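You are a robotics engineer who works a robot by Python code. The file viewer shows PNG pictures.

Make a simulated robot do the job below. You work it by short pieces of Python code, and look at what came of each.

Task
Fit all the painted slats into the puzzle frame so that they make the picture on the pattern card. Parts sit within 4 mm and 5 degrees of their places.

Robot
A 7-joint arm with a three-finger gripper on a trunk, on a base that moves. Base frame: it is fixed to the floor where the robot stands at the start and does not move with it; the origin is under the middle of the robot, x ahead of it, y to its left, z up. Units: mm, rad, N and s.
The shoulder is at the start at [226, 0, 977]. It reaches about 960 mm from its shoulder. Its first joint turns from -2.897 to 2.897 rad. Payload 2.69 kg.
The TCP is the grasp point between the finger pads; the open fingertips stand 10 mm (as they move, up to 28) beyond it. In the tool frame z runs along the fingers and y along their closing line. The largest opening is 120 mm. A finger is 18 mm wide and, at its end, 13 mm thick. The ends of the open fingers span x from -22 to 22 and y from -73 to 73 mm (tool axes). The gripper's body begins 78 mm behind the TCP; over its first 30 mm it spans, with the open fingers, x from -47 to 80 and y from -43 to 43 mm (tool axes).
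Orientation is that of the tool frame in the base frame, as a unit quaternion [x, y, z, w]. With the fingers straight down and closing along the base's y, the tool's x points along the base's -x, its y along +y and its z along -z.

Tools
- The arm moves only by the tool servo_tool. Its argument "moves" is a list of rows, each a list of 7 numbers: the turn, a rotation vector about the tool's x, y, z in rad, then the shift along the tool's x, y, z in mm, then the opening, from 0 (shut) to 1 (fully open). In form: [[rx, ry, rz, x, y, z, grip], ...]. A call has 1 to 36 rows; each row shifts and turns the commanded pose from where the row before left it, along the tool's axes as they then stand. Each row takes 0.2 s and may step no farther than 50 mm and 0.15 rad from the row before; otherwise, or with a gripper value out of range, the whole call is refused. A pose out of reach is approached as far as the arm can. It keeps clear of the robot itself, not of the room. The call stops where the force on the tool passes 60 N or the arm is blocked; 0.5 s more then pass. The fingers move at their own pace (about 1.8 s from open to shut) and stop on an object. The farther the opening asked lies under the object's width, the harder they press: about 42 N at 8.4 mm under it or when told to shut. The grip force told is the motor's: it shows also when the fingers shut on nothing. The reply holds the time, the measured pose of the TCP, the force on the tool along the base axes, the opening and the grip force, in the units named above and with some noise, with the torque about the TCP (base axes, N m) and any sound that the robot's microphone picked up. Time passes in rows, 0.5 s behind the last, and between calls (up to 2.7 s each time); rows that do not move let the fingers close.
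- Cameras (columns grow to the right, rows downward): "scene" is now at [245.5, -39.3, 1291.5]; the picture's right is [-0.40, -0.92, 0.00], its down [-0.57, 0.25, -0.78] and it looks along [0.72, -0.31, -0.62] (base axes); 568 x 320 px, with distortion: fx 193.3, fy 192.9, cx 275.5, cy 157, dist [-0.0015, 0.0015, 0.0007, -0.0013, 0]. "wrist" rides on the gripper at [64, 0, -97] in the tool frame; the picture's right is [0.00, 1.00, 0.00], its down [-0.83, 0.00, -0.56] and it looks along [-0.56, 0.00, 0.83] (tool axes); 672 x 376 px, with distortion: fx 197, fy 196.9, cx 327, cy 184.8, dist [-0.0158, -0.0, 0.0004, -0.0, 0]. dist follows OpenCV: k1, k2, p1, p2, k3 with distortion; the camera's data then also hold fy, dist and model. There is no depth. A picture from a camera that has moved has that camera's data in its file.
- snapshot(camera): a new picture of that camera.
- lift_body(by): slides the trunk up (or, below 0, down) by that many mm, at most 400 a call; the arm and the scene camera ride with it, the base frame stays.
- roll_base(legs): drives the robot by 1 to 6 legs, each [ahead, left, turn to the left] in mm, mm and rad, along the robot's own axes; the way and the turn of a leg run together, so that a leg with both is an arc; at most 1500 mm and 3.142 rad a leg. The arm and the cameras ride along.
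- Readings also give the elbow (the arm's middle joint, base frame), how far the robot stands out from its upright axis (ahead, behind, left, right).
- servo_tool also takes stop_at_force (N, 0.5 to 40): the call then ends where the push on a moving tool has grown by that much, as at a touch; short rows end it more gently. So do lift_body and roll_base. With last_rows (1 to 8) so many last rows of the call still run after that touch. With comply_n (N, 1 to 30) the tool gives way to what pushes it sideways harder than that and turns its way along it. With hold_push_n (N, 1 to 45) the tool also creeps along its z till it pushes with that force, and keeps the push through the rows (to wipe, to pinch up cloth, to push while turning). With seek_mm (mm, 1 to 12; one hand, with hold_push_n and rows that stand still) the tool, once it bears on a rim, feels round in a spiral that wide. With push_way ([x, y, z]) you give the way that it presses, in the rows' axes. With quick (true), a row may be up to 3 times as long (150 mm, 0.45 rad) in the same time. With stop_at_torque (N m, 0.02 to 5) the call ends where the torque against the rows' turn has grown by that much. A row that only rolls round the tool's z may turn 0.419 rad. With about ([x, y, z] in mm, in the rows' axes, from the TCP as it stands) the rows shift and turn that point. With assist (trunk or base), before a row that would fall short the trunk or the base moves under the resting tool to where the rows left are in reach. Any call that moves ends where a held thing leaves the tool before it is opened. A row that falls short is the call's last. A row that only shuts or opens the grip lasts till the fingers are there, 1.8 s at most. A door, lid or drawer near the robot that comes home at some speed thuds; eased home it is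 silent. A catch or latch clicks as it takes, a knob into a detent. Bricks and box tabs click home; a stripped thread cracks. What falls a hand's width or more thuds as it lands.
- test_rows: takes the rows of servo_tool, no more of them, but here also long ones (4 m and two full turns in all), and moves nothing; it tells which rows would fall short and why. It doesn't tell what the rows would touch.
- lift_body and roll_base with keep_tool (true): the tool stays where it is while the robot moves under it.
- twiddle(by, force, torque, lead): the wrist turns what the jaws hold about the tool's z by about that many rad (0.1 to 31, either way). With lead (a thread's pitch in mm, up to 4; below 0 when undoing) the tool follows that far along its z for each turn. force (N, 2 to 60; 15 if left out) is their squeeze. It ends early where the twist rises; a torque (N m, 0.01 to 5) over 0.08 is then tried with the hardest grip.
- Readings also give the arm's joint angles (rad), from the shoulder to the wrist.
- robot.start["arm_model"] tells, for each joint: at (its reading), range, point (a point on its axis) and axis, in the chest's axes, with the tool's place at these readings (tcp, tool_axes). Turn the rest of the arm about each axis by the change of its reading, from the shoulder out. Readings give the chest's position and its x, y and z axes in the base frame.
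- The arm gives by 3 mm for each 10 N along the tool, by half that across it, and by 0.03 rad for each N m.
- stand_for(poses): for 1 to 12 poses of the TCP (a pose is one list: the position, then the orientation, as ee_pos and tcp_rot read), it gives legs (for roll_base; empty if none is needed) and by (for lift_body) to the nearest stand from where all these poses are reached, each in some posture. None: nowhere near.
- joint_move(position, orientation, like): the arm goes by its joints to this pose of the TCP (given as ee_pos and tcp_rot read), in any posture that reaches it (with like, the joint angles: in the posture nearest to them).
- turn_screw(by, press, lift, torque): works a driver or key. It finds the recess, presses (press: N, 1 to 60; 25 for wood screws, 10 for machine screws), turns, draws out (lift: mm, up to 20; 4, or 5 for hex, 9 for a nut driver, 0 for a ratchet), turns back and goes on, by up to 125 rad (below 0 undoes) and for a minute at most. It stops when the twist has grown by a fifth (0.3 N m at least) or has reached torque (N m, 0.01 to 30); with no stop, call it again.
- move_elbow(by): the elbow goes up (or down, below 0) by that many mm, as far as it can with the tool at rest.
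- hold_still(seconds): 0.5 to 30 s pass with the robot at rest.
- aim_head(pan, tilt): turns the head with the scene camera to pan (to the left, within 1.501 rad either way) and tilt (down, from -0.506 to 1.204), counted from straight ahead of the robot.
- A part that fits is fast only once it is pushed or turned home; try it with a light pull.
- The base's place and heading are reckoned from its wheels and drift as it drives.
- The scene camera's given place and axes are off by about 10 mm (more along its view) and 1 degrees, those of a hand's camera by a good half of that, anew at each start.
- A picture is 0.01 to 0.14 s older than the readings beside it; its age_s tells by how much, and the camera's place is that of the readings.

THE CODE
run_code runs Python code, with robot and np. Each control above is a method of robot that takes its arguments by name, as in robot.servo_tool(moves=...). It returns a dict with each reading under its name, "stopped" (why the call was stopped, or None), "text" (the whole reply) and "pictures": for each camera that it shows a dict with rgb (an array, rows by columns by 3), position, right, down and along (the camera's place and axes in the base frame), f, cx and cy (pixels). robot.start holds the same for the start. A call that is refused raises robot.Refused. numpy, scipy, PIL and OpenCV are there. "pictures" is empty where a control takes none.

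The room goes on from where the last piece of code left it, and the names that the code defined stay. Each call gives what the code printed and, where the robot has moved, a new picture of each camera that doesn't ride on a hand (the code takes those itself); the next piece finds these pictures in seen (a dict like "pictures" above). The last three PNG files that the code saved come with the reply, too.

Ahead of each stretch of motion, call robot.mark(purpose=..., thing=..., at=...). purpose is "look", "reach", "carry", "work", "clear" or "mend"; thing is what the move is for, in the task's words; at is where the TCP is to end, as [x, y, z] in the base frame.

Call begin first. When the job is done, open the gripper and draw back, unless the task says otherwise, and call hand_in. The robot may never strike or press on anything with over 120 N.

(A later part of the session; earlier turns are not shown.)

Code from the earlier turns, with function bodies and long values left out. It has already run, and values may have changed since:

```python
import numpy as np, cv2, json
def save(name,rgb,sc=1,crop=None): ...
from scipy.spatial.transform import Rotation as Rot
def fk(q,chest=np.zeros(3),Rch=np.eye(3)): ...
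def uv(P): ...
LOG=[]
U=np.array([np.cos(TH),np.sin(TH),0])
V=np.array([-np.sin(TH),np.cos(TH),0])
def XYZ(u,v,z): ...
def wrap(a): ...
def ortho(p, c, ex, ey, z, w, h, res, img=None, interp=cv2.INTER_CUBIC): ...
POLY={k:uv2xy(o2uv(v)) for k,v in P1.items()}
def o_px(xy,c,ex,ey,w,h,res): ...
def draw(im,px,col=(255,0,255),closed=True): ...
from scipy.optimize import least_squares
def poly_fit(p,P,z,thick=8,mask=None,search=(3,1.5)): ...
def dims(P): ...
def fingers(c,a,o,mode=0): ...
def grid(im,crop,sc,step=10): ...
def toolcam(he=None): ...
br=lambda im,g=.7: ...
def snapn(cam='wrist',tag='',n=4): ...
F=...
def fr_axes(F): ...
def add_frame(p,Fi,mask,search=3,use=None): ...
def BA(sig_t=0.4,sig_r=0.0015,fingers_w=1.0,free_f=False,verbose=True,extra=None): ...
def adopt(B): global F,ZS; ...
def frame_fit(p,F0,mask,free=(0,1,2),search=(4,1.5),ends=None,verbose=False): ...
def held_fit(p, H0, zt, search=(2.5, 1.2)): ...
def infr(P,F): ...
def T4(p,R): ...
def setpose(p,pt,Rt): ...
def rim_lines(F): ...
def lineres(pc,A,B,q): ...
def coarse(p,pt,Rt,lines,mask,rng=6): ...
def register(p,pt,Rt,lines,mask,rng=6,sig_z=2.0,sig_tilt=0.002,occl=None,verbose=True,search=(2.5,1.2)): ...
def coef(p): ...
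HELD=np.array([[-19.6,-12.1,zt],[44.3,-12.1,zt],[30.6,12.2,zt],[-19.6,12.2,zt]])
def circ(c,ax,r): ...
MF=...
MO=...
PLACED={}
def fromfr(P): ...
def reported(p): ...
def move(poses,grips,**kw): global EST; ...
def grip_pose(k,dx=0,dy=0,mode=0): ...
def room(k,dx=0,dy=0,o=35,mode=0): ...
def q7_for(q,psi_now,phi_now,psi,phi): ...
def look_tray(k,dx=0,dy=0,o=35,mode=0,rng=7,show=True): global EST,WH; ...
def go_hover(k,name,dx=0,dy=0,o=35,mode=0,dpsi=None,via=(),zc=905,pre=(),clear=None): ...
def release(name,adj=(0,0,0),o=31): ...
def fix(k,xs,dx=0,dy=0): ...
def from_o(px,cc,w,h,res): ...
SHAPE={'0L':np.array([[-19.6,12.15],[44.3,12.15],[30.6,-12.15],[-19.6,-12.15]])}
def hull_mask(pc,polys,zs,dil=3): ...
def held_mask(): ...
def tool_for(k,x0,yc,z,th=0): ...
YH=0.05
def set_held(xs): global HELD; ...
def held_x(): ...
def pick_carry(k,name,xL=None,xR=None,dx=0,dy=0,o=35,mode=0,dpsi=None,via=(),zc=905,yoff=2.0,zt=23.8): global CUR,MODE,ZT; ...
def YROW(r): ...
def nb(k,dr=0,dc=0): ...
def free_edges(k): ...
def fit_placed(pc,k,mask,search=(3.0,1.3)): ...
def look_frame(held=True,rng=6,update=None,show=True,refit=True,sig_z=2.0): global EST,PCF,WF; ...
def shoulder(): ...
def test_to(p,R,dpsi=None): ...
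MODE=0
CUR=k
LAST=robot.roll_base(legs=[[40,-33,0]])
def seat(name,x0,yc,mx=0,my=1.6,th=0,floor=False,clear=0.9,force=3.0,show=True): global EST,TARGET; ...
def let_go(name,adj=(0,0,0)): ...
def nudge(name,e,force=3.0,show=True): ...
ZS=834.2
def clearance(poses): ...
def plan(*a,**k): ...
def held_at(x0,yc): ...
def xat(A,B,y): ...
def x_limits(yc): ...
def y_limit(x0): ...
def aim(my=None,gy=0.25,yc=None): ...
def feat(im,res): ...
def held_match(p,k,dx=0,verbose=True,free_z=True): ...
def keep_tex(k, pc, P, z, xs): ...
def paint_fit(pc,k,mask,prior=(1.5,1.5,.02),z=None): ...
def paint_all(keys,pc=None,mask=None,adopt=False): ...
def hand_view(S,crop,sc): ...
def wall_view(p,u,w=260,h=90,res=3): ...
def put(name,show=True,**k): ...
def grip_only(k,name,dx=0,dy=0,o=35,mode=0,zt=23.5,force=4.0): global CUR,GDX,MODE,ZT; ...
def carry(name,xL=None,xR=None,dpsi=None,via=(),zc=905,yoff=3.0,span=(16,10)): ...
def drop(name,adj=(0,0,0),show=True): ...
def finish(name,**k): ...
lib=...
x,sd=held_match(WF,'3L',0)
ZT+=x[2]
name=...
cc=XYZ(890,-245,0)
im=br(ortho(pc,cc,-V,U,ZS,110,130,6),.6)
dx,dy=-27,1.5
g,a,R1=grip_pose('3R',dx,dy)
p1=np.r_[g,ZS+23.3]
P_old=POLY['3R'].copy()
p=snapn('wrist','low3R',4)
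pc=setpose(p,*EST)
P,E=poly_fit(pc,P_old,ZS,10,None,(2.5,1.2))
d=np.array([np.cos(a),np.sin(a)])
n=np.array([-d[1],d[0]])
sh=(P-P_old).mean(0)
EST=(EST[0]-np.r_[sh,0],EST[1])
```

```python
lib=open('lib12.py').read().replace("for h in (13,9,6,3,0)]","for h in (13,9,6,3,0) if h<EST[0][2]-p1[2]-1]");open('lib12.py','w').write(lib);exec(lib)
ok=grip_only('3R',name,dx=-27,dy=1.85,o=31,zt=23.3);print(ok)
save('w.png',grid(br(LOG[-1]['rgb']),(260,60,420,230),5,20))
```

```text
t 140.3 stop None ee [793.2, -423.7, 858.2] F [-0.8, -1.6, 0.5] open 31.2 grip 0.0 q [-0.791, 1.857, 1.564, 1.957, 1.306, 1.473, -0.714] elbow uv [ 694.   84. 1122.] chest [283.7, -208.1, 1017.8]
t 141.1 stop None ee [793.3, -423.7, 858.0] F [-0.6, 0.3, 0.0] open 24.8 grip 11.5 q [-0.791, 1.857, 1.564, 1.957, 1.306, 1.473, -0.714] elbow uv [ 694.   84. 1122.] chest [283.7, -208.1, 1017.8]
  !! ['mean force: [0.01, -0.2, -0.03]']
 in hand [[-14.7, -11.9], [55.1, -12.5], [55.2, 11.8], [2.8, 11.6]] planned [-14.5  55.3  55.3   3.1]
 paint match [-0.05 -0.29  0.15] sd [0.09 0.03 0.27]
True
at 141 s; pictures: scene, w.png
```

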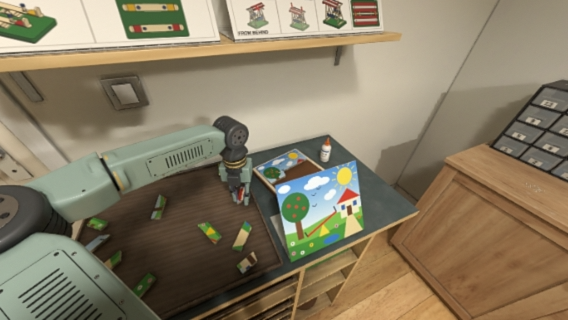

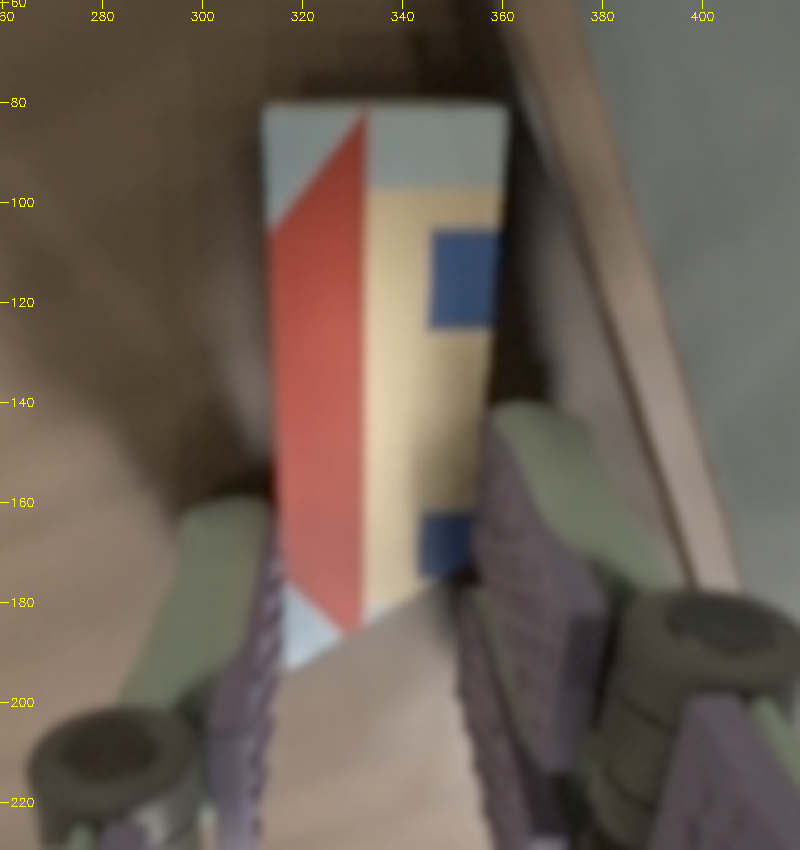

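```python
carry(name,xR=F[4]-.5,yoff=3,via=[(905,-330,915)]);aim()
save('w.png',grid(br(WF['rgb']),(260,40,420,230),4,20))
```

```text
path 9 {'card': 64, 'wall': 136, 'shelf': 55}
t 143.3 stop None ee [795.9, -681.3, 888.1] F [-0.3, 0.0, -0.8] open 24.8 grip 11.6 q [-0.051, 1.805, 1.6, 1.272, 1.34, 1.62, 0.101] elbow uv [ 776. -152. 1099.] chest [283.9, -208.1, 1017.8]
 reg [-0.32  1.41 -0.29] [ 0.0005 -0.0004 -0.0023] o0:0.2,-0.0 o1:0.0,0.0 i1:0.1,0.0 o2:-0.1,0.3 i2:-0.1,0.1 o3:-0.1,-0.1 i3:0.1,0.0
  paint x {'2R': -0.0, '1R': -0.0, '0R': -0.1, '1M': -0.7, '0M': -0.1} shift -0.03 rim weight 3.03
 vs plan [-0.16 -0.58  2.23] [-0.0003 -0.0054 -0.0002] vs reported [-1.2  2.6 -0.3]
 held: near end -0.14 (q 0.8) far end -0.27 (q 0.7) sides [-12.  -12.2  11.7  11.8]
 paint match [-0.5  -0.35  1.2 ] sd [0.13 0.03 0.3 ]
   3L d [ 0.14 -0.19 -0.  ] [1, 2] [[1.2, 74.5], [74.5, 74.6], [66.7, 98.9], [1.2, 98.8]]
 held at [[128.6, 76.9], [198.4, 76.9], [198.4, 101.2], [146.1, 101.2]] bottom over tops 2.6
 aim x0 144.04 yc 86.65 limits None 144.84 ymin 86.22 entry x 143.24 None 144.84
at 143 s; pictures: scene, frame.png, w.png
```

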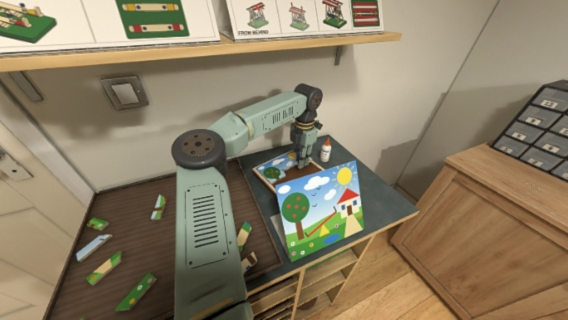

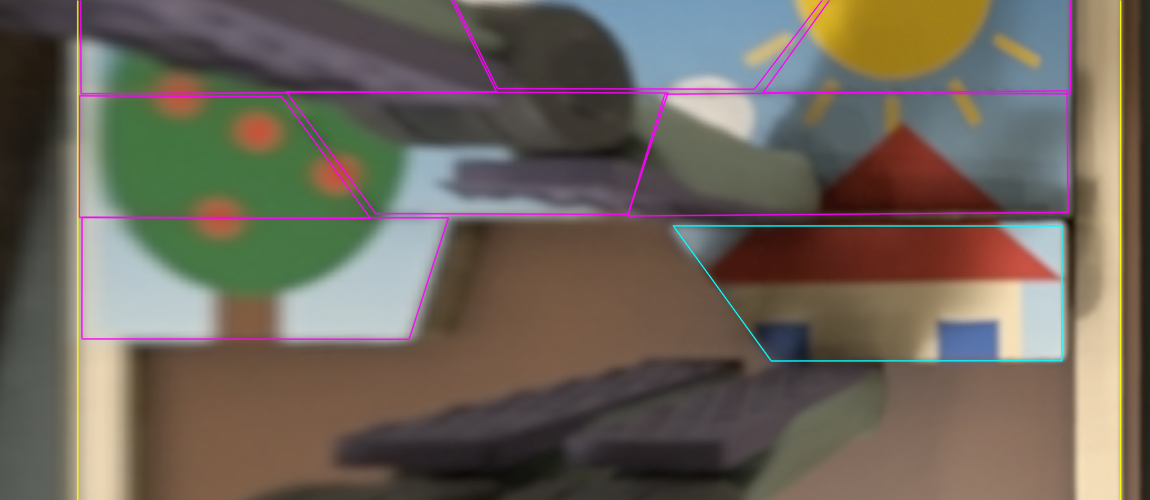

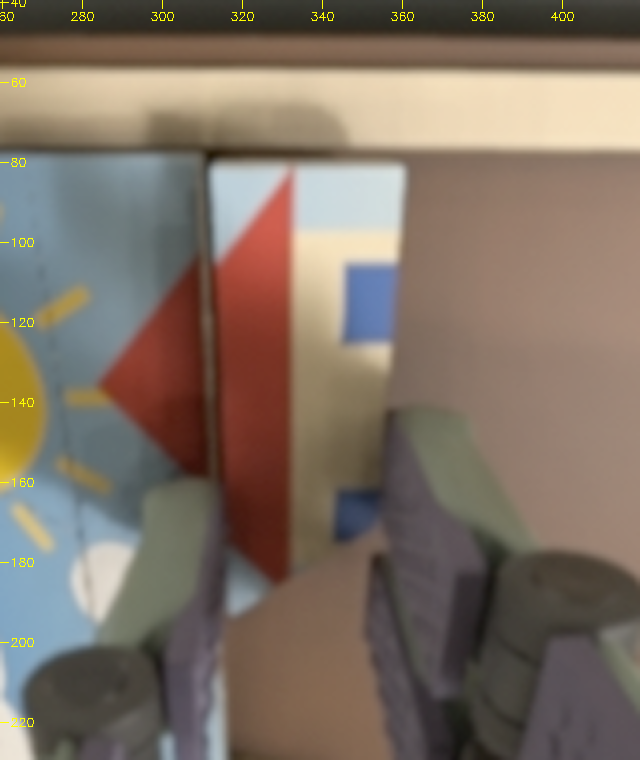

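```python
ZT=23.45;set_held(SHAPE['3R'][:,0]-.05)
if finish(name):
    name='fourth row middle slat (sky and seesaw handle)';print(dims(POLY['3M']).round(1).tolist())
    for dx in (0,4,8): print(dx,room('3M',dx=dx,o=33))
    go_hover('3M',name,dx=3,o=33,via=[(900,-200,915)])
```

```text
aim x0 143.59 yc 86.65 limits None 144.39 ymin 86.22 entry x 142.79 None 144.39
t 144.9 stop None ee [797.4, -678.5, 881.5] F [0.0, 0.2, -0.8] open 24.8 grip 11.4 q [-0.059, 1.792, 1.602, 1.281, 1.347, 1.602, 0.105] elbow uv [ 777. -148. 1096.] chest [283.7, -208.1, 1017.8]
 reg [-0.61  1.06  1.06] [-0.0043 -0.0005  0.0012] o0:0.1,0.0 o1:0.1,0.1 i1:0.1,0.2 o2:-0.0,0.3 i2:0.0,0.0 o3:-0.2,-0.3 i3:0.1,0.1
  paint x {'2R': -0.0, '1R': 0.0, '0R': -0.0, '1M': -0.3, '0M': -0.4} shift -0.02 rim weight 3.00
 vs plan [-1.04  0.6  -1.06] [ 0.0005  0.0043 -0.0012] vs reported [-1.4  1.7 -0.1]
 held at [[128.4, 74.9], [198.2, 74.8], [198.3, 99.1], [146.0, 99.2]] bottom over tops -3.7
 to go (tool) [ 1.04 -0.6   1.06] turn -0.0012 of 6 rows
t 145.4 stop None ee [797.5, -678.5, 881.4] F [0.0, -0.4, 0.3] open 30.5 grip 0.1 q [-0.059, 1.792, 1.602, 1.281, 1.347, 1.602, 0.105] elbow uv [ 777. -148. 1096.] chest [283.7, -208.1, 1017.8]
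  !! ['mean force: [0.08, 0.27, 0.33]']
 reg [ 0.04  0.07 -0.07] [-0.0003 -0.0001 -0.0002] o0:0.1,-0.0 o1:0.0,0.1 i1:0.1,0.0 o2:-0.1,0.3 i2:-0.0,0.1 o3:-0.1,-0.2 i3:0.1,-0.0
  paint x {'2R': 0.0, '1R': -0.1, '0R': -0.0, '1M': -0.2, '0M': -0.1} shift -0.01 rim weight 3.00
 vs plan [-0.06 -0.04  0.07] [0.0001 0.0004 0.0002] vs reported [-1.4  1.8 -0.1]
   3R d [-1.5   0.   -0.01] [2, 3] [[126.8, 75.4], [196.6, 74.5], [196.9, 98.7], [144.6, 99.5]]
  paint: moved [-1.93 -0.04] turn 0.5 sd [0.08 0.07 0.08]
at 145 s; pictures: scene, frame.png
```

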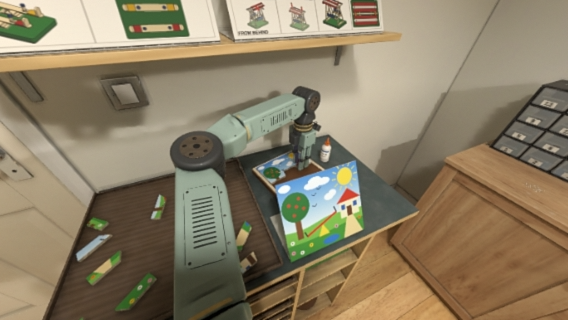

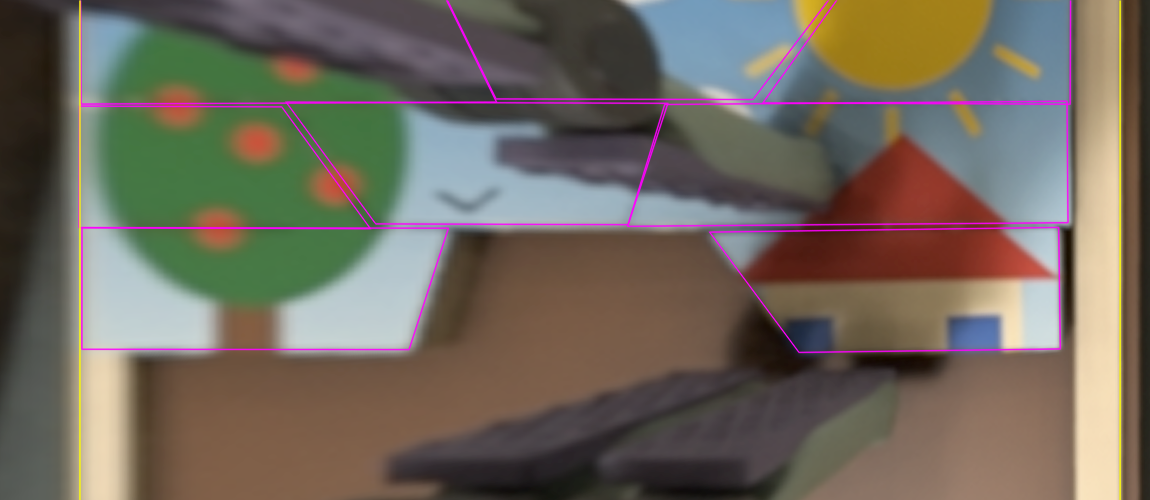

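```python
PLACED['3R'][:,0]-=.3
name='fourth row middle slat (sky and seesaw handle)';print(dims(POLY['3M']).round(1).tolist())
for dx in (0,4,8): print(dx,room('3M',dx=dx,o=33))
go_hover('3M',name,dx=3,o=33,via=[(900,-200,915)])
```

```text
[[-30.4, 12.2], [23.6, 12.2], [41.1, -12.2], [-38.9, -12.2]]
0 [(17.9, 'left'), (24.5, '5L')]
4 [(20.6, '5L'), (20.9, 'left')]
8 [(16.7, '5L'), (23.9, 'left')]
 path 18 {'card': 97, 'wall': 134, 'shelf': 55}
t 149.5 stop None ee [890.1, -32.6, 878.2] F [-0.7, 0.6, 0.4] open 33.2 grip 0.1 q [-1.412, 1.728, 1.48, 1.595, 1.414, 1.655, 0.651] elbow uv [ 515.  209. 1076.] chest [284.1, -207.5, 1016.5]
3M arrive err [ 0.2 -2.8  3.1] [ 0.001 -0.003  0.002] moved [0.7 2.7] score 9.0 x [-30.8  23.9  41.3 -39. ] w 24.6 24.0 [1.7, 0.4, 1.1, 2.2]
 room [(17.3, 'left'), (23.3, '5L')]
at 149 s; pictures: scene, hover.png
```

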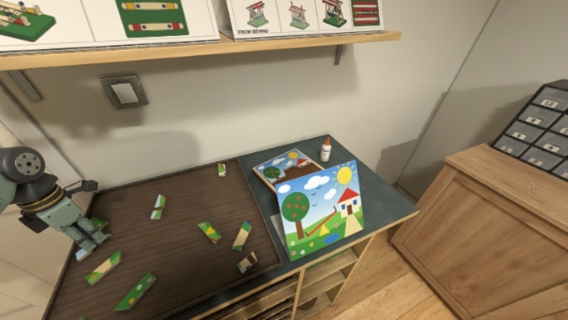

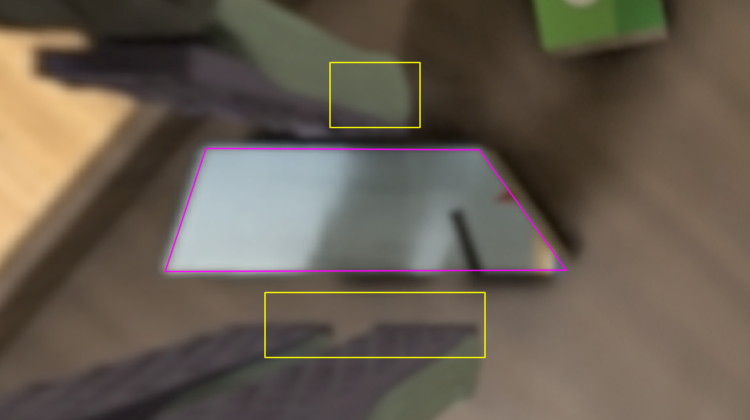

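```python
lib=open('lib5.py').read()
lib=lib.replace("""print('GRIP?');return False
""","""print('GRIP?');return False
    in_hand()
""")
i0=lib.index("    if held and refit:");i1=lib.index("    if update is None:")
lib=lib[:i0]+'''    if held and refit:
        H0=HELD if MODE==0 else HELD[[2,3,0,1]];H,E=held_fit(p,H0,ZT,(2.0,1.2));sh=[(H[[1,2],0]-H0[[1,2],0]).mean(),(H[[0,3],0]-H0[[0,3],0]).mean()]
        print(' slip check: near end %.2f (q %.1f) far end %.2f (q %.1f) sides'%(sh[0],E[1]['qual'],sh[1],E[3]['qual']),H[:,1].round(1),'paint',held_match(p,CUR,GDX,False)[0].round(2),'at grip',INH.round(2))
'''+lib[i1:]
lib+='''
def in_hand():
    global ZT,INH,WG
    WG=p=snapn('wrist','grip'+CUR,5);coef(p);H0=HELD if MODE==0 else HELD[[2,3,0,1]];H,E=held_fit(p,H0,ZT,(3,1.3));sh=[(H[[1,2],0]-H0[[1,2],0]).mean(),(H[[0,3],0]-H0[[0,3],0]).mean()]
    x,sd=held_match(p,CUR,GDX,False);sg=1 if MODE==0 else -1
    # combine paint and both ends: apparent shift = x + dz*(65-X)/112
    A=[[1/max(sd[0],.3),0],[0,1/max(sd[2],.7)],[0,1/.7]];b=[sg*x[0]/max(sd[0],.3),x[2]/max(sd[2],.7),0]
    for e,s_,X in ((E[1],sh[0],H0[[1,2],0].mean()),(E[3],sh[1],H0[[0,3],0].mean())):
        w_=min(e['qual'],1.2)/.35 if abs(s_-sg*x[0]-x[2]*(65-X)/112)<1.2 or sd[0]>.4 else 0;A.append([w_,w_*(65-X)/112]);b.append(w_*s_)
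    r=np.linalg.lstsq(np.array(A),np.array(b),rcond=None)[0];ZT+=r[1];set_held(SHAPE[CUR][:,0]+sg*r[0]);INH=np.array([sg*r[0],x[1],r[1]])
    print(' in hand: ends %.2f (q %.1f) %.2f (q %.1f) paint'%(sh[0],E[1]['qual'],sh[1],E[3]['qual']),x.round(2),sd.round(2),'->',r.round(2),'sides',H[:,1].round(1))
'''
lib=lib.replace("zt=23.5,span","zt=24.0,span");open('lib5.py','w').write(lib);exec(lib)
pick_carry('3M',name,xL=75.5,dx=3,o=33,yoff=6,via=[(890,-200,915)]);aim()
```

```text
path 18 {'card': 87, 'wall': 147, 'shelf': 55}
t 151.1 stop None ee [890.5, -26.8, 858.2] F [0.5, 0.1, -0.9] open 24.3 grip 13.0 q [-1.419, 1.705, 1.504, 1.597, 1.44, 1.63, 0.661] elbow uv [ 514.  213. 1067.] chest [284.2, -207.5, 1016.4]
 in hand: ends 0.59 (q 0.6) 0.97 (q 2.1) paint [ 0.71 -0.11 -0.14] [0.22 0.12 0.46] -> [0.75 0.13] sides [-12.2 -12.1  12.3  12.2]
t 155.2 stop None ee [790.9, -643.8, 890.1] F [-0.3, 0.2, 0.6] open 24.3 grip 12.1 q [-0.169, 1.826, 1.578, 1.421, 1.316, 1.6, 0.079] elbow uv [ 772. -112. 1106.] chest [283.7, -207.5, 1015.4]
 reg [-0.39  1.27  0.1 ] [ 0.0005  0.0003 -0.0033] o0:0.0,-0.0 o2:0.0,0.1 i2:0.1,0.0 o3:-0.1,-0.1 i3:0.0,-0.1
  paint x {'3R': 0.8, '2R': 0.2, '1R': 0.2, '1M': 0.0, '0R': 0.1, '0M': -0.1, '3L': -0.0} shift 0.42 rim weight 0.73
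 vs plan [-2.    0.1   0.93] [-0.0024  0.0012  0.0051] vs reported [-0.7  1.4  0.1]
 slip check: near end -0.31 (q 0.9) far end -1.36 (q 0.4) sides [-12.4 -12.1  12.3  12.3] paint [ 0.62 -0.32 -0.28] at grip [ 0.75 -0.11  0.13]
   3L d [ 0.    0.21 -0.  ] [2] [[1.2, 74.8], [74.5, 74.7], [66.7, 99.0], [1.2, 99.1]]
   3R d [-0.   -0.22 -0.  ] [2] [[126.6, 75.2], [196.4, 74.2], [196.7, 98.5], [144.5, 99.3]]
 held at [[74.4, 80.5], [129.0, 80.8], [146.3, 105.2], [66.1, 104.7]] bottom over tops 4.9
 aim x0 106.28 yc 86.65 limits 107.8 104.76 ymin 86.38 entry x 107.66 105.71 109.6
at 155 s; pictures: scene, frame.png
```

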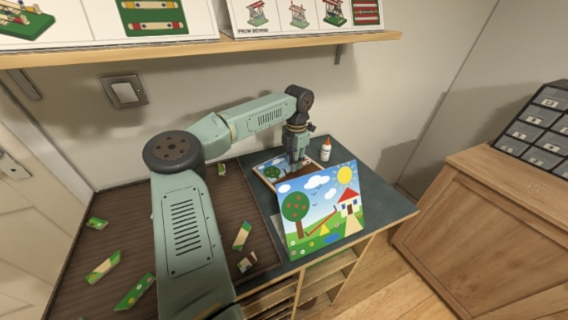

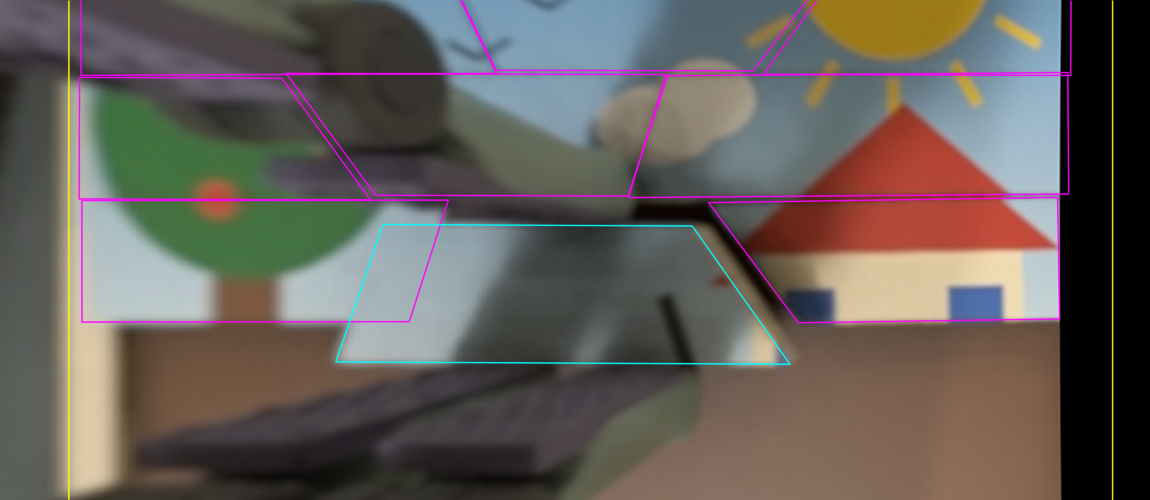

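```python
lib=open('lib9.py').read().replace("""            x=(lo+hi)/2
            if c=='R': x=min(x,hi-.7)
            if c=='L': x=max(x,lo+.8)
""","""            x=(lo+hi)/2
            if c=='M' and not m: x=(lo-PLACED[nb(CUR,0,-1)][[0,3],0].min()+hi+F[4]-PLACED[nb(CUR,0,1)][[1,2],0].max())/2
            if c=='R': x=min(x,hi-.7) if m else hi-.7
            if c=='L': x=max(x,lo+.8) if m else lo+.8
""");open('lib9.py','w').write(lib);exec(lib)
ok=finish(name);print(ok)
if ok: paint_all(['3L','3M','3R'],mask=MO|MF,adopt=True)
```

```text
aim x0 107.14 yc 86.65 limits 107.8 104.76 ymin 86.38 entry x 107.66 105.71 109.6
t 157.4 stop None ee [796.0, -642.5, 878.2] F [0.2, 0.0, 1.1] open 24.3 grip 12.6 q [-0.168, 1.812, 1.593, 1.41, 1.33, 1.592, 0.084] elbow uv [ 777. -113. 1101.] chest [283.8, -207.5, 1015.3]
 reg [-0.83 -0.18 -0.5 ] [ 0.0022  0.0002 -0.0003] o0:0.1,-0.1 o2:-0.1,0.2 i2:0.1,0.0 o3:0.0,0.0 i3:0.1,-0.0
  paint x {'3R': 0.8, '2R': -0.1, '1R': 0.0, '1M': 0.1, '0R': 0.1, '0M': 0.0, '3L': 0.2} shift 0.24 rim weight 0.70
 vs plan [-0.07  0.83  0.5 ] [-0.0002 -0.0022  0.0003] vs reported [-0.7  1.1  0.9]
 held at [[74.0, 75.1], [128.7, 75.1], [146.0, 99.4], [65.8, 99.4]] bottom over tops -5.9
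 to go (tool) [ 0.07 -0.83 -0.5 ] turn 0.0003 of 10 rows
t 157.9 stop None ee [797.7, -643.3, 879.5] F [0.3, -0.3, 0.1] open 24.3 grip 12.2 q [-0.166, 1.812, 1.593, 1.407, 1.33, 1.592, 0.087] elbow uv [ 777. -113. 1101.] chest [283.8, -207.5, 1015.3]
 reg [ 0.57 -0.2   0.04] [ 0.0021  0.0002 -0.0006] o0:0.1,-0.1 o2:-0.0,0.2 i2:0.1,0.0 o3:0.0,0.2 i3:0.1,0.1
  paint x {'3R': 0.7, '2R': 0.0, '1R': 0.1, '1M': 0.0, '0R': 0.0, '0M': 0.0, '3L': 0.0} shift 0.28 rim weight 0.63
 vs plan [-0.08 -0.57 -0.04] [-0.0002 -0.0021  0.0006] vs reported [-0.2  1.8 -0.5]
 held at [[73.9, 73.8], [128.6, 73.9], [146.0, 98.2], [65.7, 98.1]] bottom over tops -5.9
 to go (tool) [ 0.15  0.44 -0.46] turn 0.0006
t 158.5 stop None ee [797.6, -643.3, 879.7] F [0.0, -0.5, 0.3] open 31.1 grip 0.0 q [-0.168, 1.812, 1.593, 1.407, 1.33, 1.592, 0.087] elbow uv [ 777. -113. 1101.] chest [283.8, -207.5, 1015.3]
  !! ['mean force: [-0.16, 0.33, 0.48]']
 reg [ 0.01 -0.5   0.15] [0.0007 0.0002 0.    ] o0:0.0,-0.0 o2:-0.0,0.2 i2:0.1,-0.0 o3:0.0,0.1 i3:0.1,0.0
  paint x {'3R': 0.4, '2R': 0.1, '1R': 0.1, '1M': 0.2, '0R': 0.1, '0M': -0.0, '3L': -0.0} shift 0.40 rim weight 0.63
 vs plan [ 0.09 -0.   -0.15] [-0.0002 -0.0007 -0.    ] vs reported [-0.1  1.7 -0.5]
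   3M d [-0.    0.36  0.  ] [2] [[73.9, 74.2], [128.6, 74.3], [145.9, 98.6], [65.7, 98.4]]
  paint: moved [-0.02 -0.62] turn -0.1 sd [0.13 0.2  0.42]
True
  paint 3L dx -0.03 dy 0.07 turn 0.0 deg sd [0.15 0.08 0.25]
  paint 3M dx -0.02 dy -1.02 turn -0.2 deg sd [0.13 0.2  0.42]
  paint 3R dx 0.24 dy -1.63 turn -0.8 deg sd [0.07 0.05 0.07]
at 159 s; pictures: scene, frame.png
```

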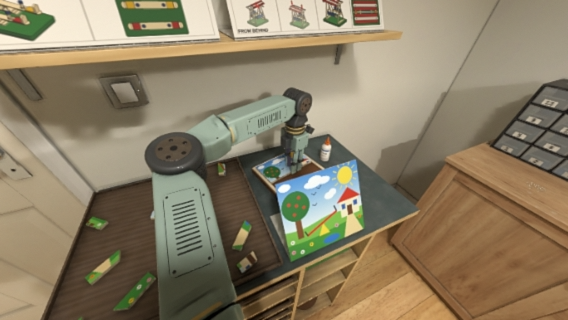

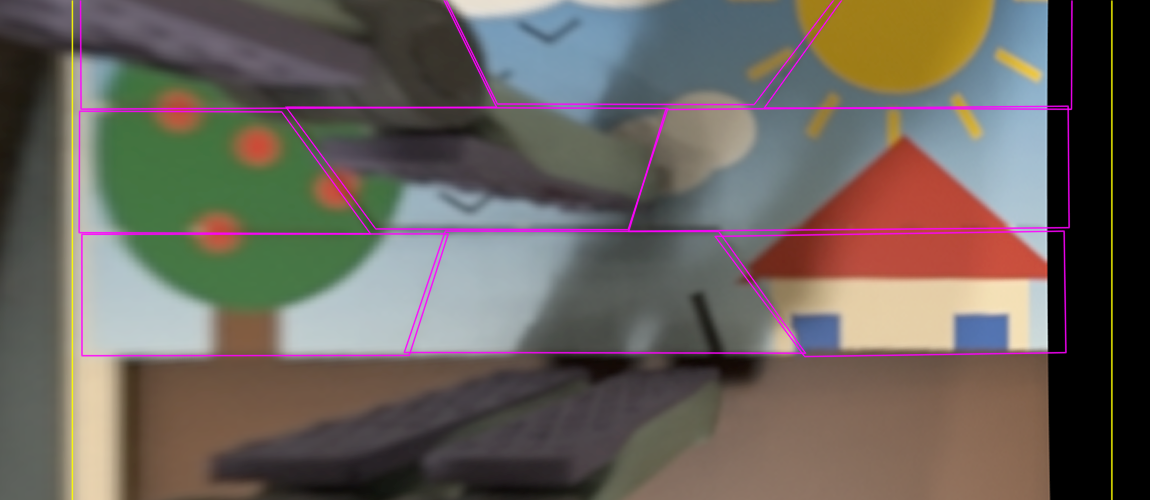

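```python
PLACED['3R'][:,1]=[73.2,73.2,97.5,97.5];PLACED['3M'][:,1]-=.6
lib=open('lib5.py').read().replace("def YROW(r): return 12.25+r*24.8","def YROW(r): return {4:112.1,5:137.1,6:162.5}.get(r,12.25+r*24.8)");open('lib5.py','w').write(lib);exec(lib)
Rch=np.array(LAST['chest axes']).T
def ik(p,R,shp,swivel=.2,q0=None):
    ch=shp-Rch@[100,0,0];q0=np.array(LAST['joint angles']) if q0 is None else q0
    def rr(q):
        a,Ra,pts,_=fk(q,ch,Rch);ax=pts[5]-pts[1];ax/=np.linalg.norm(ax);e=pts[3]-pts[1];e-=ax*(e@ax);lf=np.cross([0,0,1],ax);lf/=np.linalg.norm(lf)
        return np.r_[(a-p)/100,Rot.from_matrix(R.T@Ra).as_rotvec(),np.arctan2(e@np.cross(ax,lf),e@lf)-swivel]
    s=least_squares(rr,q0);q=s.x.copy();q[6]=wrap(q[6]);return q,s.cost
print(uv(shoulder()))
for st in ((425,-137,1016),(425,-137,971),(395,-117,1016),(395,-90,1016),(395,-60,1016)):
    print(st,end=': ')
    for k in ('4M','4R','5L','5M','5R','6L','6M','6R'):
        g,a,R=grip_pose(k);q,c=ik(np.r_[g,858],R,XYZ(*st),.1);print(k,'q4 %.2f q7 %.2f'%(q[3],q[6]),end=' | ')
    print('place',[int(np.linalg.norm(np.r_[fromfr([170,YROW(r)])[0],1127]-XYZ(*st))) for r in (4,5,6)])
```

```text
[[ 424. -137. 1015.]]
(425, -137, 1016): 4M q4 1.24 q7 2.57 | 4R q4 2.59 q7 2.86 | 5L q4 1.28 q7 -0.97 | 5M q4 2.25 q7 -1.51 | 5R q4 1.94 q7 -2.54 | 6L q4 2.33 q7 -2.83 | 6M q4 4.48 q7 0.01 | 6R q4 2.37 q7 2.46 | place [622, 607, 592]
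(425, -137, 971): 4M q4 1.20 q7 2.59 | 4R q4 2.54 q7 2.88 | 5L q4 1.24 q7 -0.95 | 5M q4 2.21 q7 -1.50 | 5R q4 1.91 q7 -2.53 | 6L q4 2.29 q7 -2.81 | 6M q4 2.15 q7 2.98 | 6R q4 2.33 q7 2.47 | place [631, 617, 602]
(395, -117, 1016): 4M q4 1.05 q7 2.64 | 4R q4 2.50 q7 2.86 | 5L q4 1.20 q7 -0.98 | 5M q4 2.15 q7 -1.52 | 5R q4 1.89 q7 -2.59 | 6L q4 2.29 q7 -2.90 | 6M q4 2.17 q7 2.88 | 6R q4 2.27 q7 2.47 | place [657, 642, 627]
(395, -90, 1016): 4M q4 1.03 q7 2.61 | 4R q4 2.47 q7 2.79 | 5L q4 1.27 q7 -1.05 | 5M q4 2.15 q7 -1.59 | 5R q4 1.94 q7 -2.67 | 6L q4 2.32 q7 -2.99 | 6M q4 2.23 q7 2.80 | 6R q4 2.25 q7 2.41 | place [674, 659, 645]
(395, -60, 1016): 4M q4 0.99 q7 2.59 | 4R q4 2.44 q7 2.71 | 5L q4 1.33 q7 -1.13 | 5M q4 2.14 q7 -1.66 | 5R q4 1.99 q7 -2.75 | 6L q4 2.36 q7 -3.09 | 6M q4 2.30 q7 2.70 | 6R q4 2.22 q7 2.35 | place [693, 679, 665]
at 159 s; pictures: none, as the robot has not moved
```

```python
lib=open('lib5.py').read()
exec(open('lib9.py').read())
def put(name,show=True,**k):
    x0,yc,mx,my=aim(**k);return seat(name,x0+(-.3*np.sign(mx) if my<3 and CUR[1]=='M' else 0),yc,mx+(.3*np.sign(mx) if my<3 and CUR[1]=='M' else 0),my,clear=.9,show=show)
def finish(name,**k):
    e=put(name,show=True,**k)
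    for it in range(3):
        if LAST['stopped'] and e[2]>2: print('STOPPED HIGH');return False
        sg=1 if MODE==0 else -1;H=infr(HELD@EST[1].T+EST[0],F);ex=-sg*e[0];ey=-sg*e[1];c=CUR[1]
        gapL=H[[0,3],0].min();gapR=F[4]-H[[1,2],0].max();hasL=nb(CUR,0,-1) in PLACED;hasR=nb(CUR,0,1) in PLACED
        if c=='L': okx=.35<gapL<(2.2 if hasR else 1.6)
        elif c=='R': okx=.3<gapR<(2.2 if hasL else 1.6)
        else: okx=(-1.5<ex<1.5) if hasL and hasR else (-1.5<ex<.8) if hasL else (-.8<ex<1.5)
        oky=(-1.0<ey<1.0) if CUR[0]!='6' else (ey>-1.5 and H[:,1].max()<F[5]-.5)
        if okx and oky and e[2]<1.2: return drop(name)
        if it==2: break
        e=nudge(name,[0 if okx else .8*e[0],0 if oky else .8*e[1],.8*e[2] if e[2]>.6 else (-.6 if LAST['stopped'] and e[2]<-.5 else 0)])
    print('NOT THERE');return False
name='fifth row left slat (trunk)';print(room('4L'));go_hover('4L',name,via=[(915,-200,915)])
```

```text
[(123.7, 'back'), (169.1, 'left')]
 path 14 {'card': 105, 'wall': 87, 'shelf': 55}
t 161.7 stop None ee [916.3, -196.2, 872.6] F [0.4, 0.0, -0.1] open 35.1 grip 0.0 q [-1.133, 1.817, 1.571, 1.635, 1.323, 1.55, -0.304] elbow uv [ 602.  165. 1106.] chest [284.0, -208.4, 1018.0]
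4L arrive err [-3.  -0.2 -1.9] [-0.005 -0.001  0.006] moved [-0.6 -0.1] score 8.4 x [-40.1  53.2  36.  -40.4] w 24.4 24.1 [1.7, 1.0, 1.1, 1.4]
 room [(124.5, 'back'), (169.3, 'left')]
at 162 s; pictures: scene, hover.png
```

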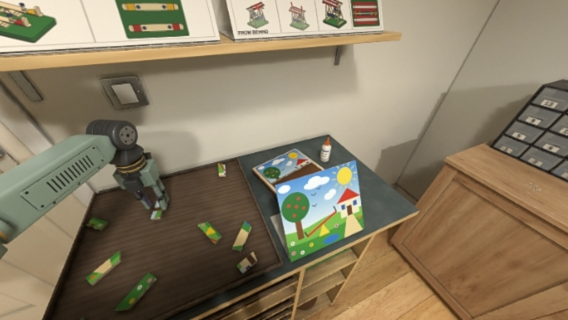

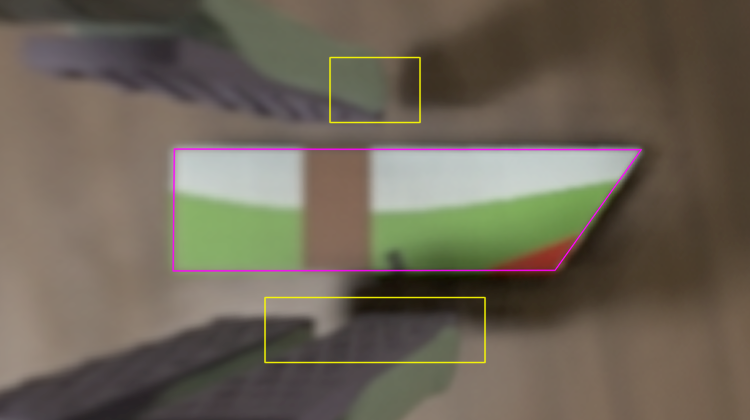

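```python
pick_carry('4L',name,xL=3,dx=1.5,yoff=3,via=[(890,-200,915)]);aim()
```

```text
path 13 {'card': 64, 'wall': 87, 'shelf': 55}
t 163.0 stop None ee [921.2, -196.1, 859.5] F [-0.5, -0.2, 0.0] open 24.4 grip 13.1 q [-1.122, 1.799, 1.592, 1.63, 1.342, 1.534, -0.297] elbow uv [ 611.  166. 1101.] chest [284.0, -208.3, 1017.9]
 in hand: ends -0.08 (q 1.0) 0.05 (q 1.6) paint [ 0.05 -0.09 -0.08] [0.19 0.04 0.29] -> [0.01 0.01] sides [-12.3 -12.   12.1  12.1]
t 166.0 stop None ee [768.9, -579.6, 890.8] F [0.1, -0.3, -0.3] open 24.4 grip 12.6 q [-0.358, 1.845, 1.541, 1.676, 1.293, 1.574, 0.007] elbow uv [ 765.  -46. 1115.] chest [284.1, -208.3, 1017.9]
 reg [ 0.45 -0.19 -0.24] [ 0.0007  0.0007 -0.0043] o0:0.0,-0.0 o2:0.1,0.2 i2:0.2,0.2 o3:0.1,-0.1
  paint x {'3M': 0.5, '3L': 2.0, '2M': -0.2, '2L': -0.1, '1M': 0.4, '2R': -0.1, '1L': 0.1} shift 0.18 rim weight 0.70
 vs plan [ 0.36 -1.11  0.64] [-0.0021 -0.0027  0.0046] vs reported [-0.2  0.3 -0.2]
 slip check: near end -0.07 (q 0.4) far end -0.05 (q 1.8) sides [-12.3 -11.9  12.2  12. ] paint [-0.73  0.07  1.5 ] at grip [ 0.01 -0.09  0.01]
   3M d [-0.    0.91 -0.  ] [2] [[74.2, 74.5], [128.9, 74.6], [146.3, 98.9], [66.0, 98.8]]
 held at [[3.4, 101.7], [96.9, 102.1], [79.5, 126.3], [3.3, 126.0]] bottom over tops 5.4
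 aim x0 42.65 yc 112.10 limits 41.75 None ymin 111.26 entry x 43.45 41.75 None
at 166 s; pictures: scene, frame.png
```

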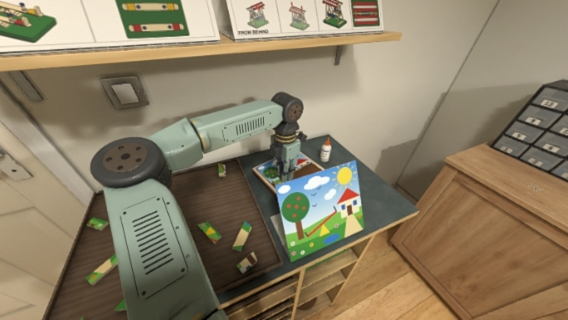

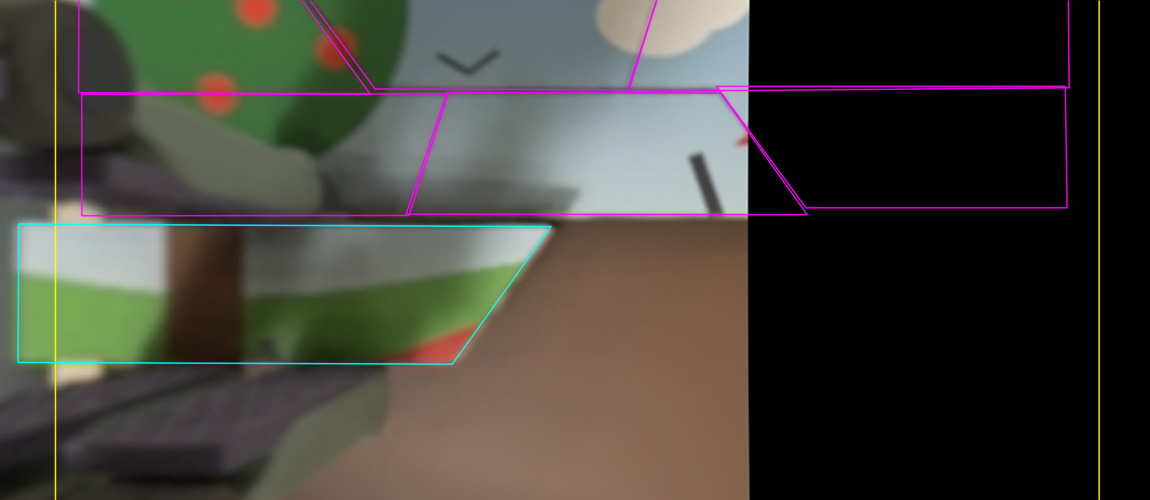

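```python
if finish(name):
    name='fifth row middle slat (seesaw)';print(room('4M',dx=3));go_hover('4M',name,dx=3,via=[(950,-250,915)],span=(14,25))
```

```text
aim x0 42.65 yc 112.10 limits 41.75 None ymin 111.26 entry x 43.45 41.75 None
t 167.8 stop None ee [769.7, -577.4, 879.9] F [0.1, 0.8, 0.3] open 24.4 grip 12.3 q [-0.37, 1.833, 1.552, 1.696, 1.312, 1.553, 0.002] elbow uv [ 763.  -41. 1110.] chest [284.0, -208.3, 1017.9]
 reg [-0.38  0.22  0.83] [-0.0009  0.0004 -0.0041] o0:-0.1,0.0 o2:0.2,0.1 i2:0.2,0.1 o3:-0.1,0.1
  paint x {'3M': -0.1, '3L': 1.5, '2M': -0.0, '2L': -0.1, '1M': 0.1, '2R': 0.2, '1L': 0.0} shift 0.03 rim weight 0.60
 vs plan [-0.26  0.38 -0.83] [-0.0005  0.0009  0.0041] vs reported [0.3 1.  0.5]
 held at [[0.7, 100.2], [94.2, 100.6], [76.9, 124.8], [0.6, 124.5]] bottom over tops -4.5
 to go (tool) [ 0.25 -0.38  0.83] turn 0.0041 of 8 rows
t 168.4 stop None ee [771.1, -578.4, 879.6] F [0.4, 0.1, 1.2] open 31.3 grip 0.1 q [-0.37, 1.833, 1.553, 1.693, 1.312, 1.555, 0.005] elbow uv [ 763.  -41. 1110.] chest [284.0, -208.3, 1017.9]
  !! ['mean force: [0.2, -0.06, -0.39]']
 reg [ 0.68 -0.6   0.22] [-0.0012 -0.0009  0.0019] o0:-0.1,0.0 o2:0.2,0.0 i2:0.3,0.0 o3:-0.2,0.2
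  paint x {'3M': 0.1, '2M': 0.1, '2L': 0.1, '1M': 0.1, '2R': -0.0, '1L': 0.0} shift 0.09 rim weight 0.90
 vs plan [ 0.52 -0.68 -0.22] [ 0.0009  0.0012 -0.0019] vs reported [-0.3  1.4  0.9]
   4L d [ 0.19 -0.3  -0.01] [1, 2] [[0.8, 100.2], [94.3, 99.9], [77.2, 124.2], [0.9, 124.5]]
  paint: moved [ 0.31 -0.45] turn 0.1 sd [0.07 0.04 0.06]
[(13.8, 'back'), (41.9, 'right')]
 path 16 {'card': 68, 'wall': 25, 'shelf': 55}
t 172.1 stop None ee [968.3, -428.2, 875.1] F [-0.1, -0.7, 0.2] open 35.5 grip 0.1 q [-0.536, 1.686, 1.475, 1.248, 1.491, 1.698, 2.555] elbow uv [ 747.   17. 1061.] chest [283.9, -208.3, 1018.0]
4M arrive err [-1.3 -1.1  0.7] [0.001 0.003 0.002] moved [ 0.7 -4.2] score 9.4 x [-21.   38.   33.  -38.7] w 24.5 24.0 [1.7, 0.5, 1.5, 1.0]
 room [(12.2, 'back'), (38.0, 'right')]
at 172 s; pictures: scene, frame.png, hover.png
```

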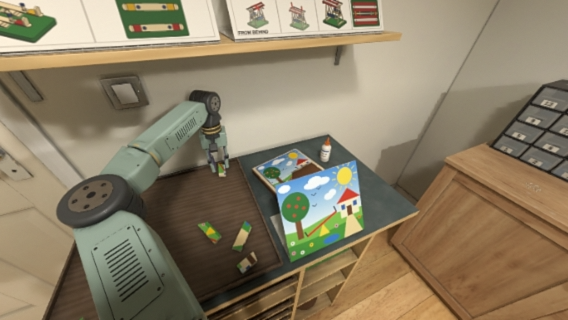

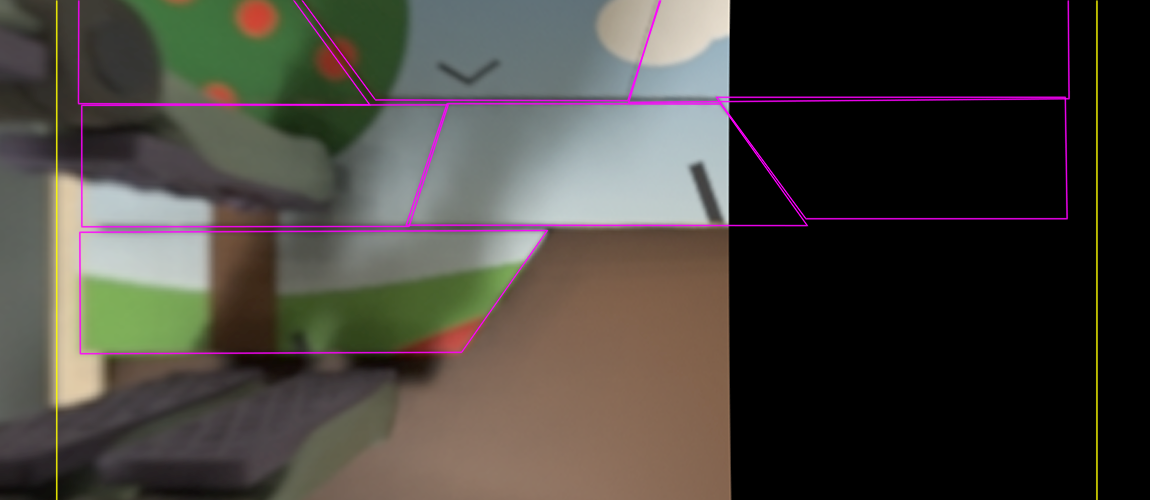

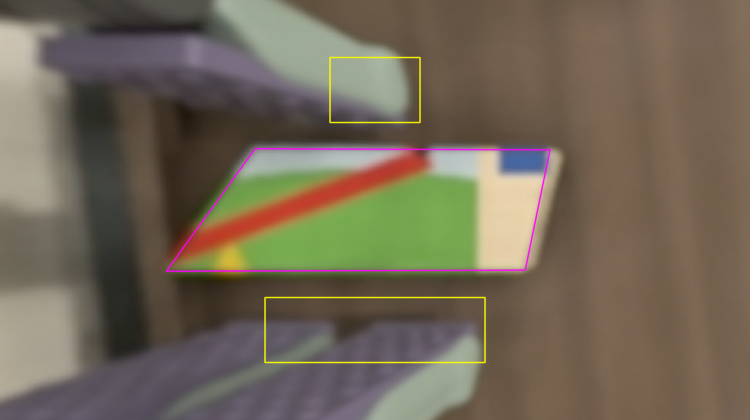

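```python
pick_carry('4M',name,xL=96.5,dx=2,yoff=3,via=[(950,-270,915)],span=(30,10));aim()
```

```text
path 16 {'card': 82, 'wall': 22, 'shelf': 55}
t 173.9 stop None ee [970.0, -431.2, 858.9] F [0.3, 0.2, 0.0] open 24.9 grip 12.6 q [-0.534, 1.665, 1.491, 1.253, 1.51, 1.669, 2.552] elbow uv [ 750.   19. 1056.] chest [284.0, -208.3, 1017.9]
 in hand: ends -0.25 (q 0.6) 0.73 (q 1.0) paint [-0.45 -0.01  1.42] [0.16 0.03 0.33] -> [-0.35  1.02] sides [-11.8 -12.2  11.8  12. ]
t 177.6 stop None ee [769.2, -654.4, 890.2] F [-0.6, -0.6, 1.0] open 24.9 grip 12.3 q [-0.15, 1.822, 1.566, 1.464, 1.333, 1.6, 0.009] elbow uv [ 773. -119. 1106.] chest [284.3, -206.5, 1016.5]
 reg [ 0.69  2.57 -0.69] [-0.0031 -0.0024 -0.0021] o0:0.3,-0.0 i1:0.0,0.0 o2:0.0,0.3 i2:0.0,0.0 o3:-0.2,-0.3 i3:0.3,0.1
  paint x {'3R': -0.6, '2R': -0.3, '1R': -0.3, '2M': -0.5, '1M': -0.8, '4L': 0.2, '0R': -0.4} shift -0.24 rim weight 1.77
 vs plan [-2.22 -1.29  1.19] [ 0.0109  0.0047 -0.0001] vs reported [ 0.1  2.4 -0.7]
 slip check: near end -0.34 (q 0.4) far end 1.79 (q 0.2) sides [-12.3 -12.1  11.8  12.6] paint [-1.79 -0.23  3.91] at grip [-0.35 -0.01  1.02]
   3R d [-0.    0.31  0.  ] [2] [[127.7, 73.4], [197.5, 73.6], [197.8, 97.9], [145.6, 97.7]]
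   4L d [0.   0.18 0.  ] [2] [[0.9, 100.4], [94.4, 100.0], [77.3, 124.4], [1.0, 124.7]]
 held at [[94.1, 101.4], [153.0, 101.4], [148.1, 125.7], [76.3, 125.7]] bottom over tops 3.8
 aim x0 118.59 yc 112.10 limits 118.14 None ymin 111.03 entry x 118.63 116.88 None
at 178 s; pictures: scene, frame.png
```

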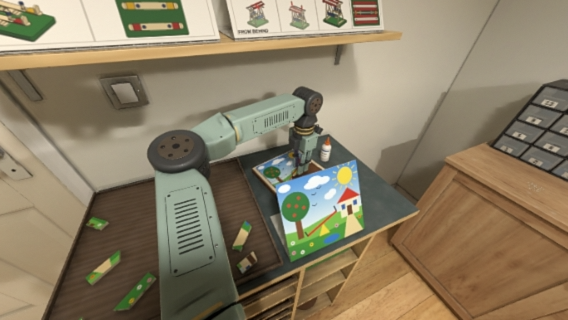

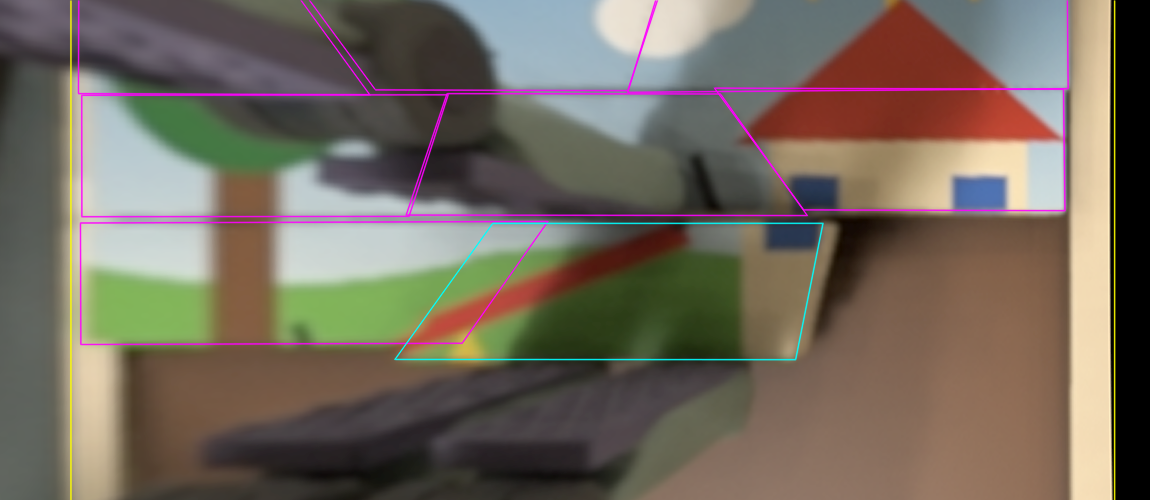

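```python
def cmp_held():
    ims=[]
    for p in (WG,WF):
        im=br(ortho(toolcam(),[0,YH],np.array([1.,0,0]),np.array([0,-1.,0]),ZT,120,32,8,p['rgb']),.6);draw(im,o_px(HELD[:,:2]*[1,-1],[0,-YH],np.array([1,0]),np.array([0,1]),120,32,8));ims.append(im)
    save('o1.png',np.vstack(ims))
cmp_held()
```

```text
at 178 s; pictures: o1.png
```

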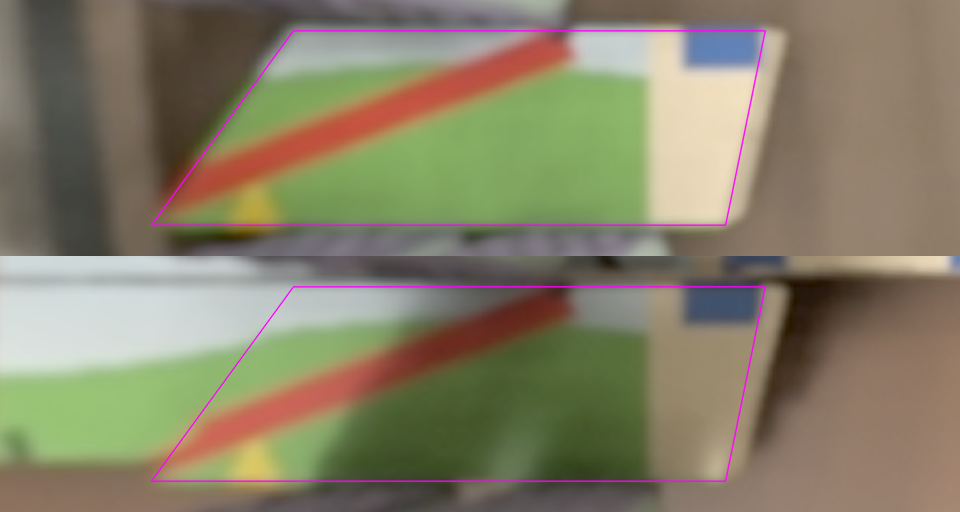

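```python
ok=finish(name);print(ok)
```

```text
aim x0 118.59 yc 112.10 limits 118.14 None ymin 111.03 entry x 118.63 116.88 None
t 179.3 stop None ee [772.5, -655.1, 879.3] F [1.0, 0.0, -0.1] open 24.9 grip 12.6 q [-0.143, 1.806, 1.58, 1.45, 1.337, 1.597, 0.017] elbow uv [ 777. -125. 1099.] chest [284.4, -206.5, 1016.4]
 reg [ 0.11  0.55 -0.32] [ 0.0016 -0.0007 -0.0005] o0:0.3,-0.1 i1:0.0,0.0 o2:-0.1,0.4 i2:-0.0,0.1 o3:0.0,-0.1 i3:0.2,0.1
  paint x {'3R': -0.2, '2R': -0.1, '1R': -0.1, '2M': -0.4, '1M': -0.3, '0R': -0.1, '4L': 0.2} shift -0.10 rim weight 1.80
 vs plan [-0.44 -0.11  0.32] [ 0.0007 -0.0016  0.0005] vs reported [-1.   3.   0.2]
 held at [[94.5, 99.8], [153.5, 99.8], [148.5, 124.1], [76.7, 124.1]] bottom over tops -6.6
 to go (tool) [ 0.44  0.11 -0.32] turn 0.0005 of 7 rows
t 179.9 stop None ee [772.4, -655.2, 879.2] F [-0.8, -0.3, 1.2] open 31.1 grip 0.1 q [-0.143, 1.806, 1.58, 1.45, 1.337, 1.597, 0.017] elbow uv [ 777. -125. 1099.] chest [284.4, -206.5, 1016.4]
  !! ['mean force: [-0.33, -0.39, -0.01]']
 reg [-0.23  0.02 -0.16] [ 0.0007 -0.0008 -0.0001] o0:0.3,-0.1 i1:-0.0,0.0 o2:-0.0,0.3 i2:0.0,0.1 o3:-0.1,0.0 i3:0.2,0.2
  paint x {'3R': 0.0, '2R': -0.1, '1R': -0.1, '1M': -0.1, '0R': -0.1, '4L': -0.1} shift -0.05 rim weight 1.80
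 vs plan [0.02 0.23 0.16] [ 0.0008 -0.0007  0.0001] vs reported [-1.1  3.1  0.1]
   4M d [ 0.54  0.07 -0.01] [1, 2] [[94.9, 100.1], [153.9, 99.6], [149.1, 124.0], [77.4, 124.5]]
  paint: moved [0.71 0.26] turn 0.6 sd [0.06 0.03 0.06]
True
at 180 s; pictures: scene, frame.png
```

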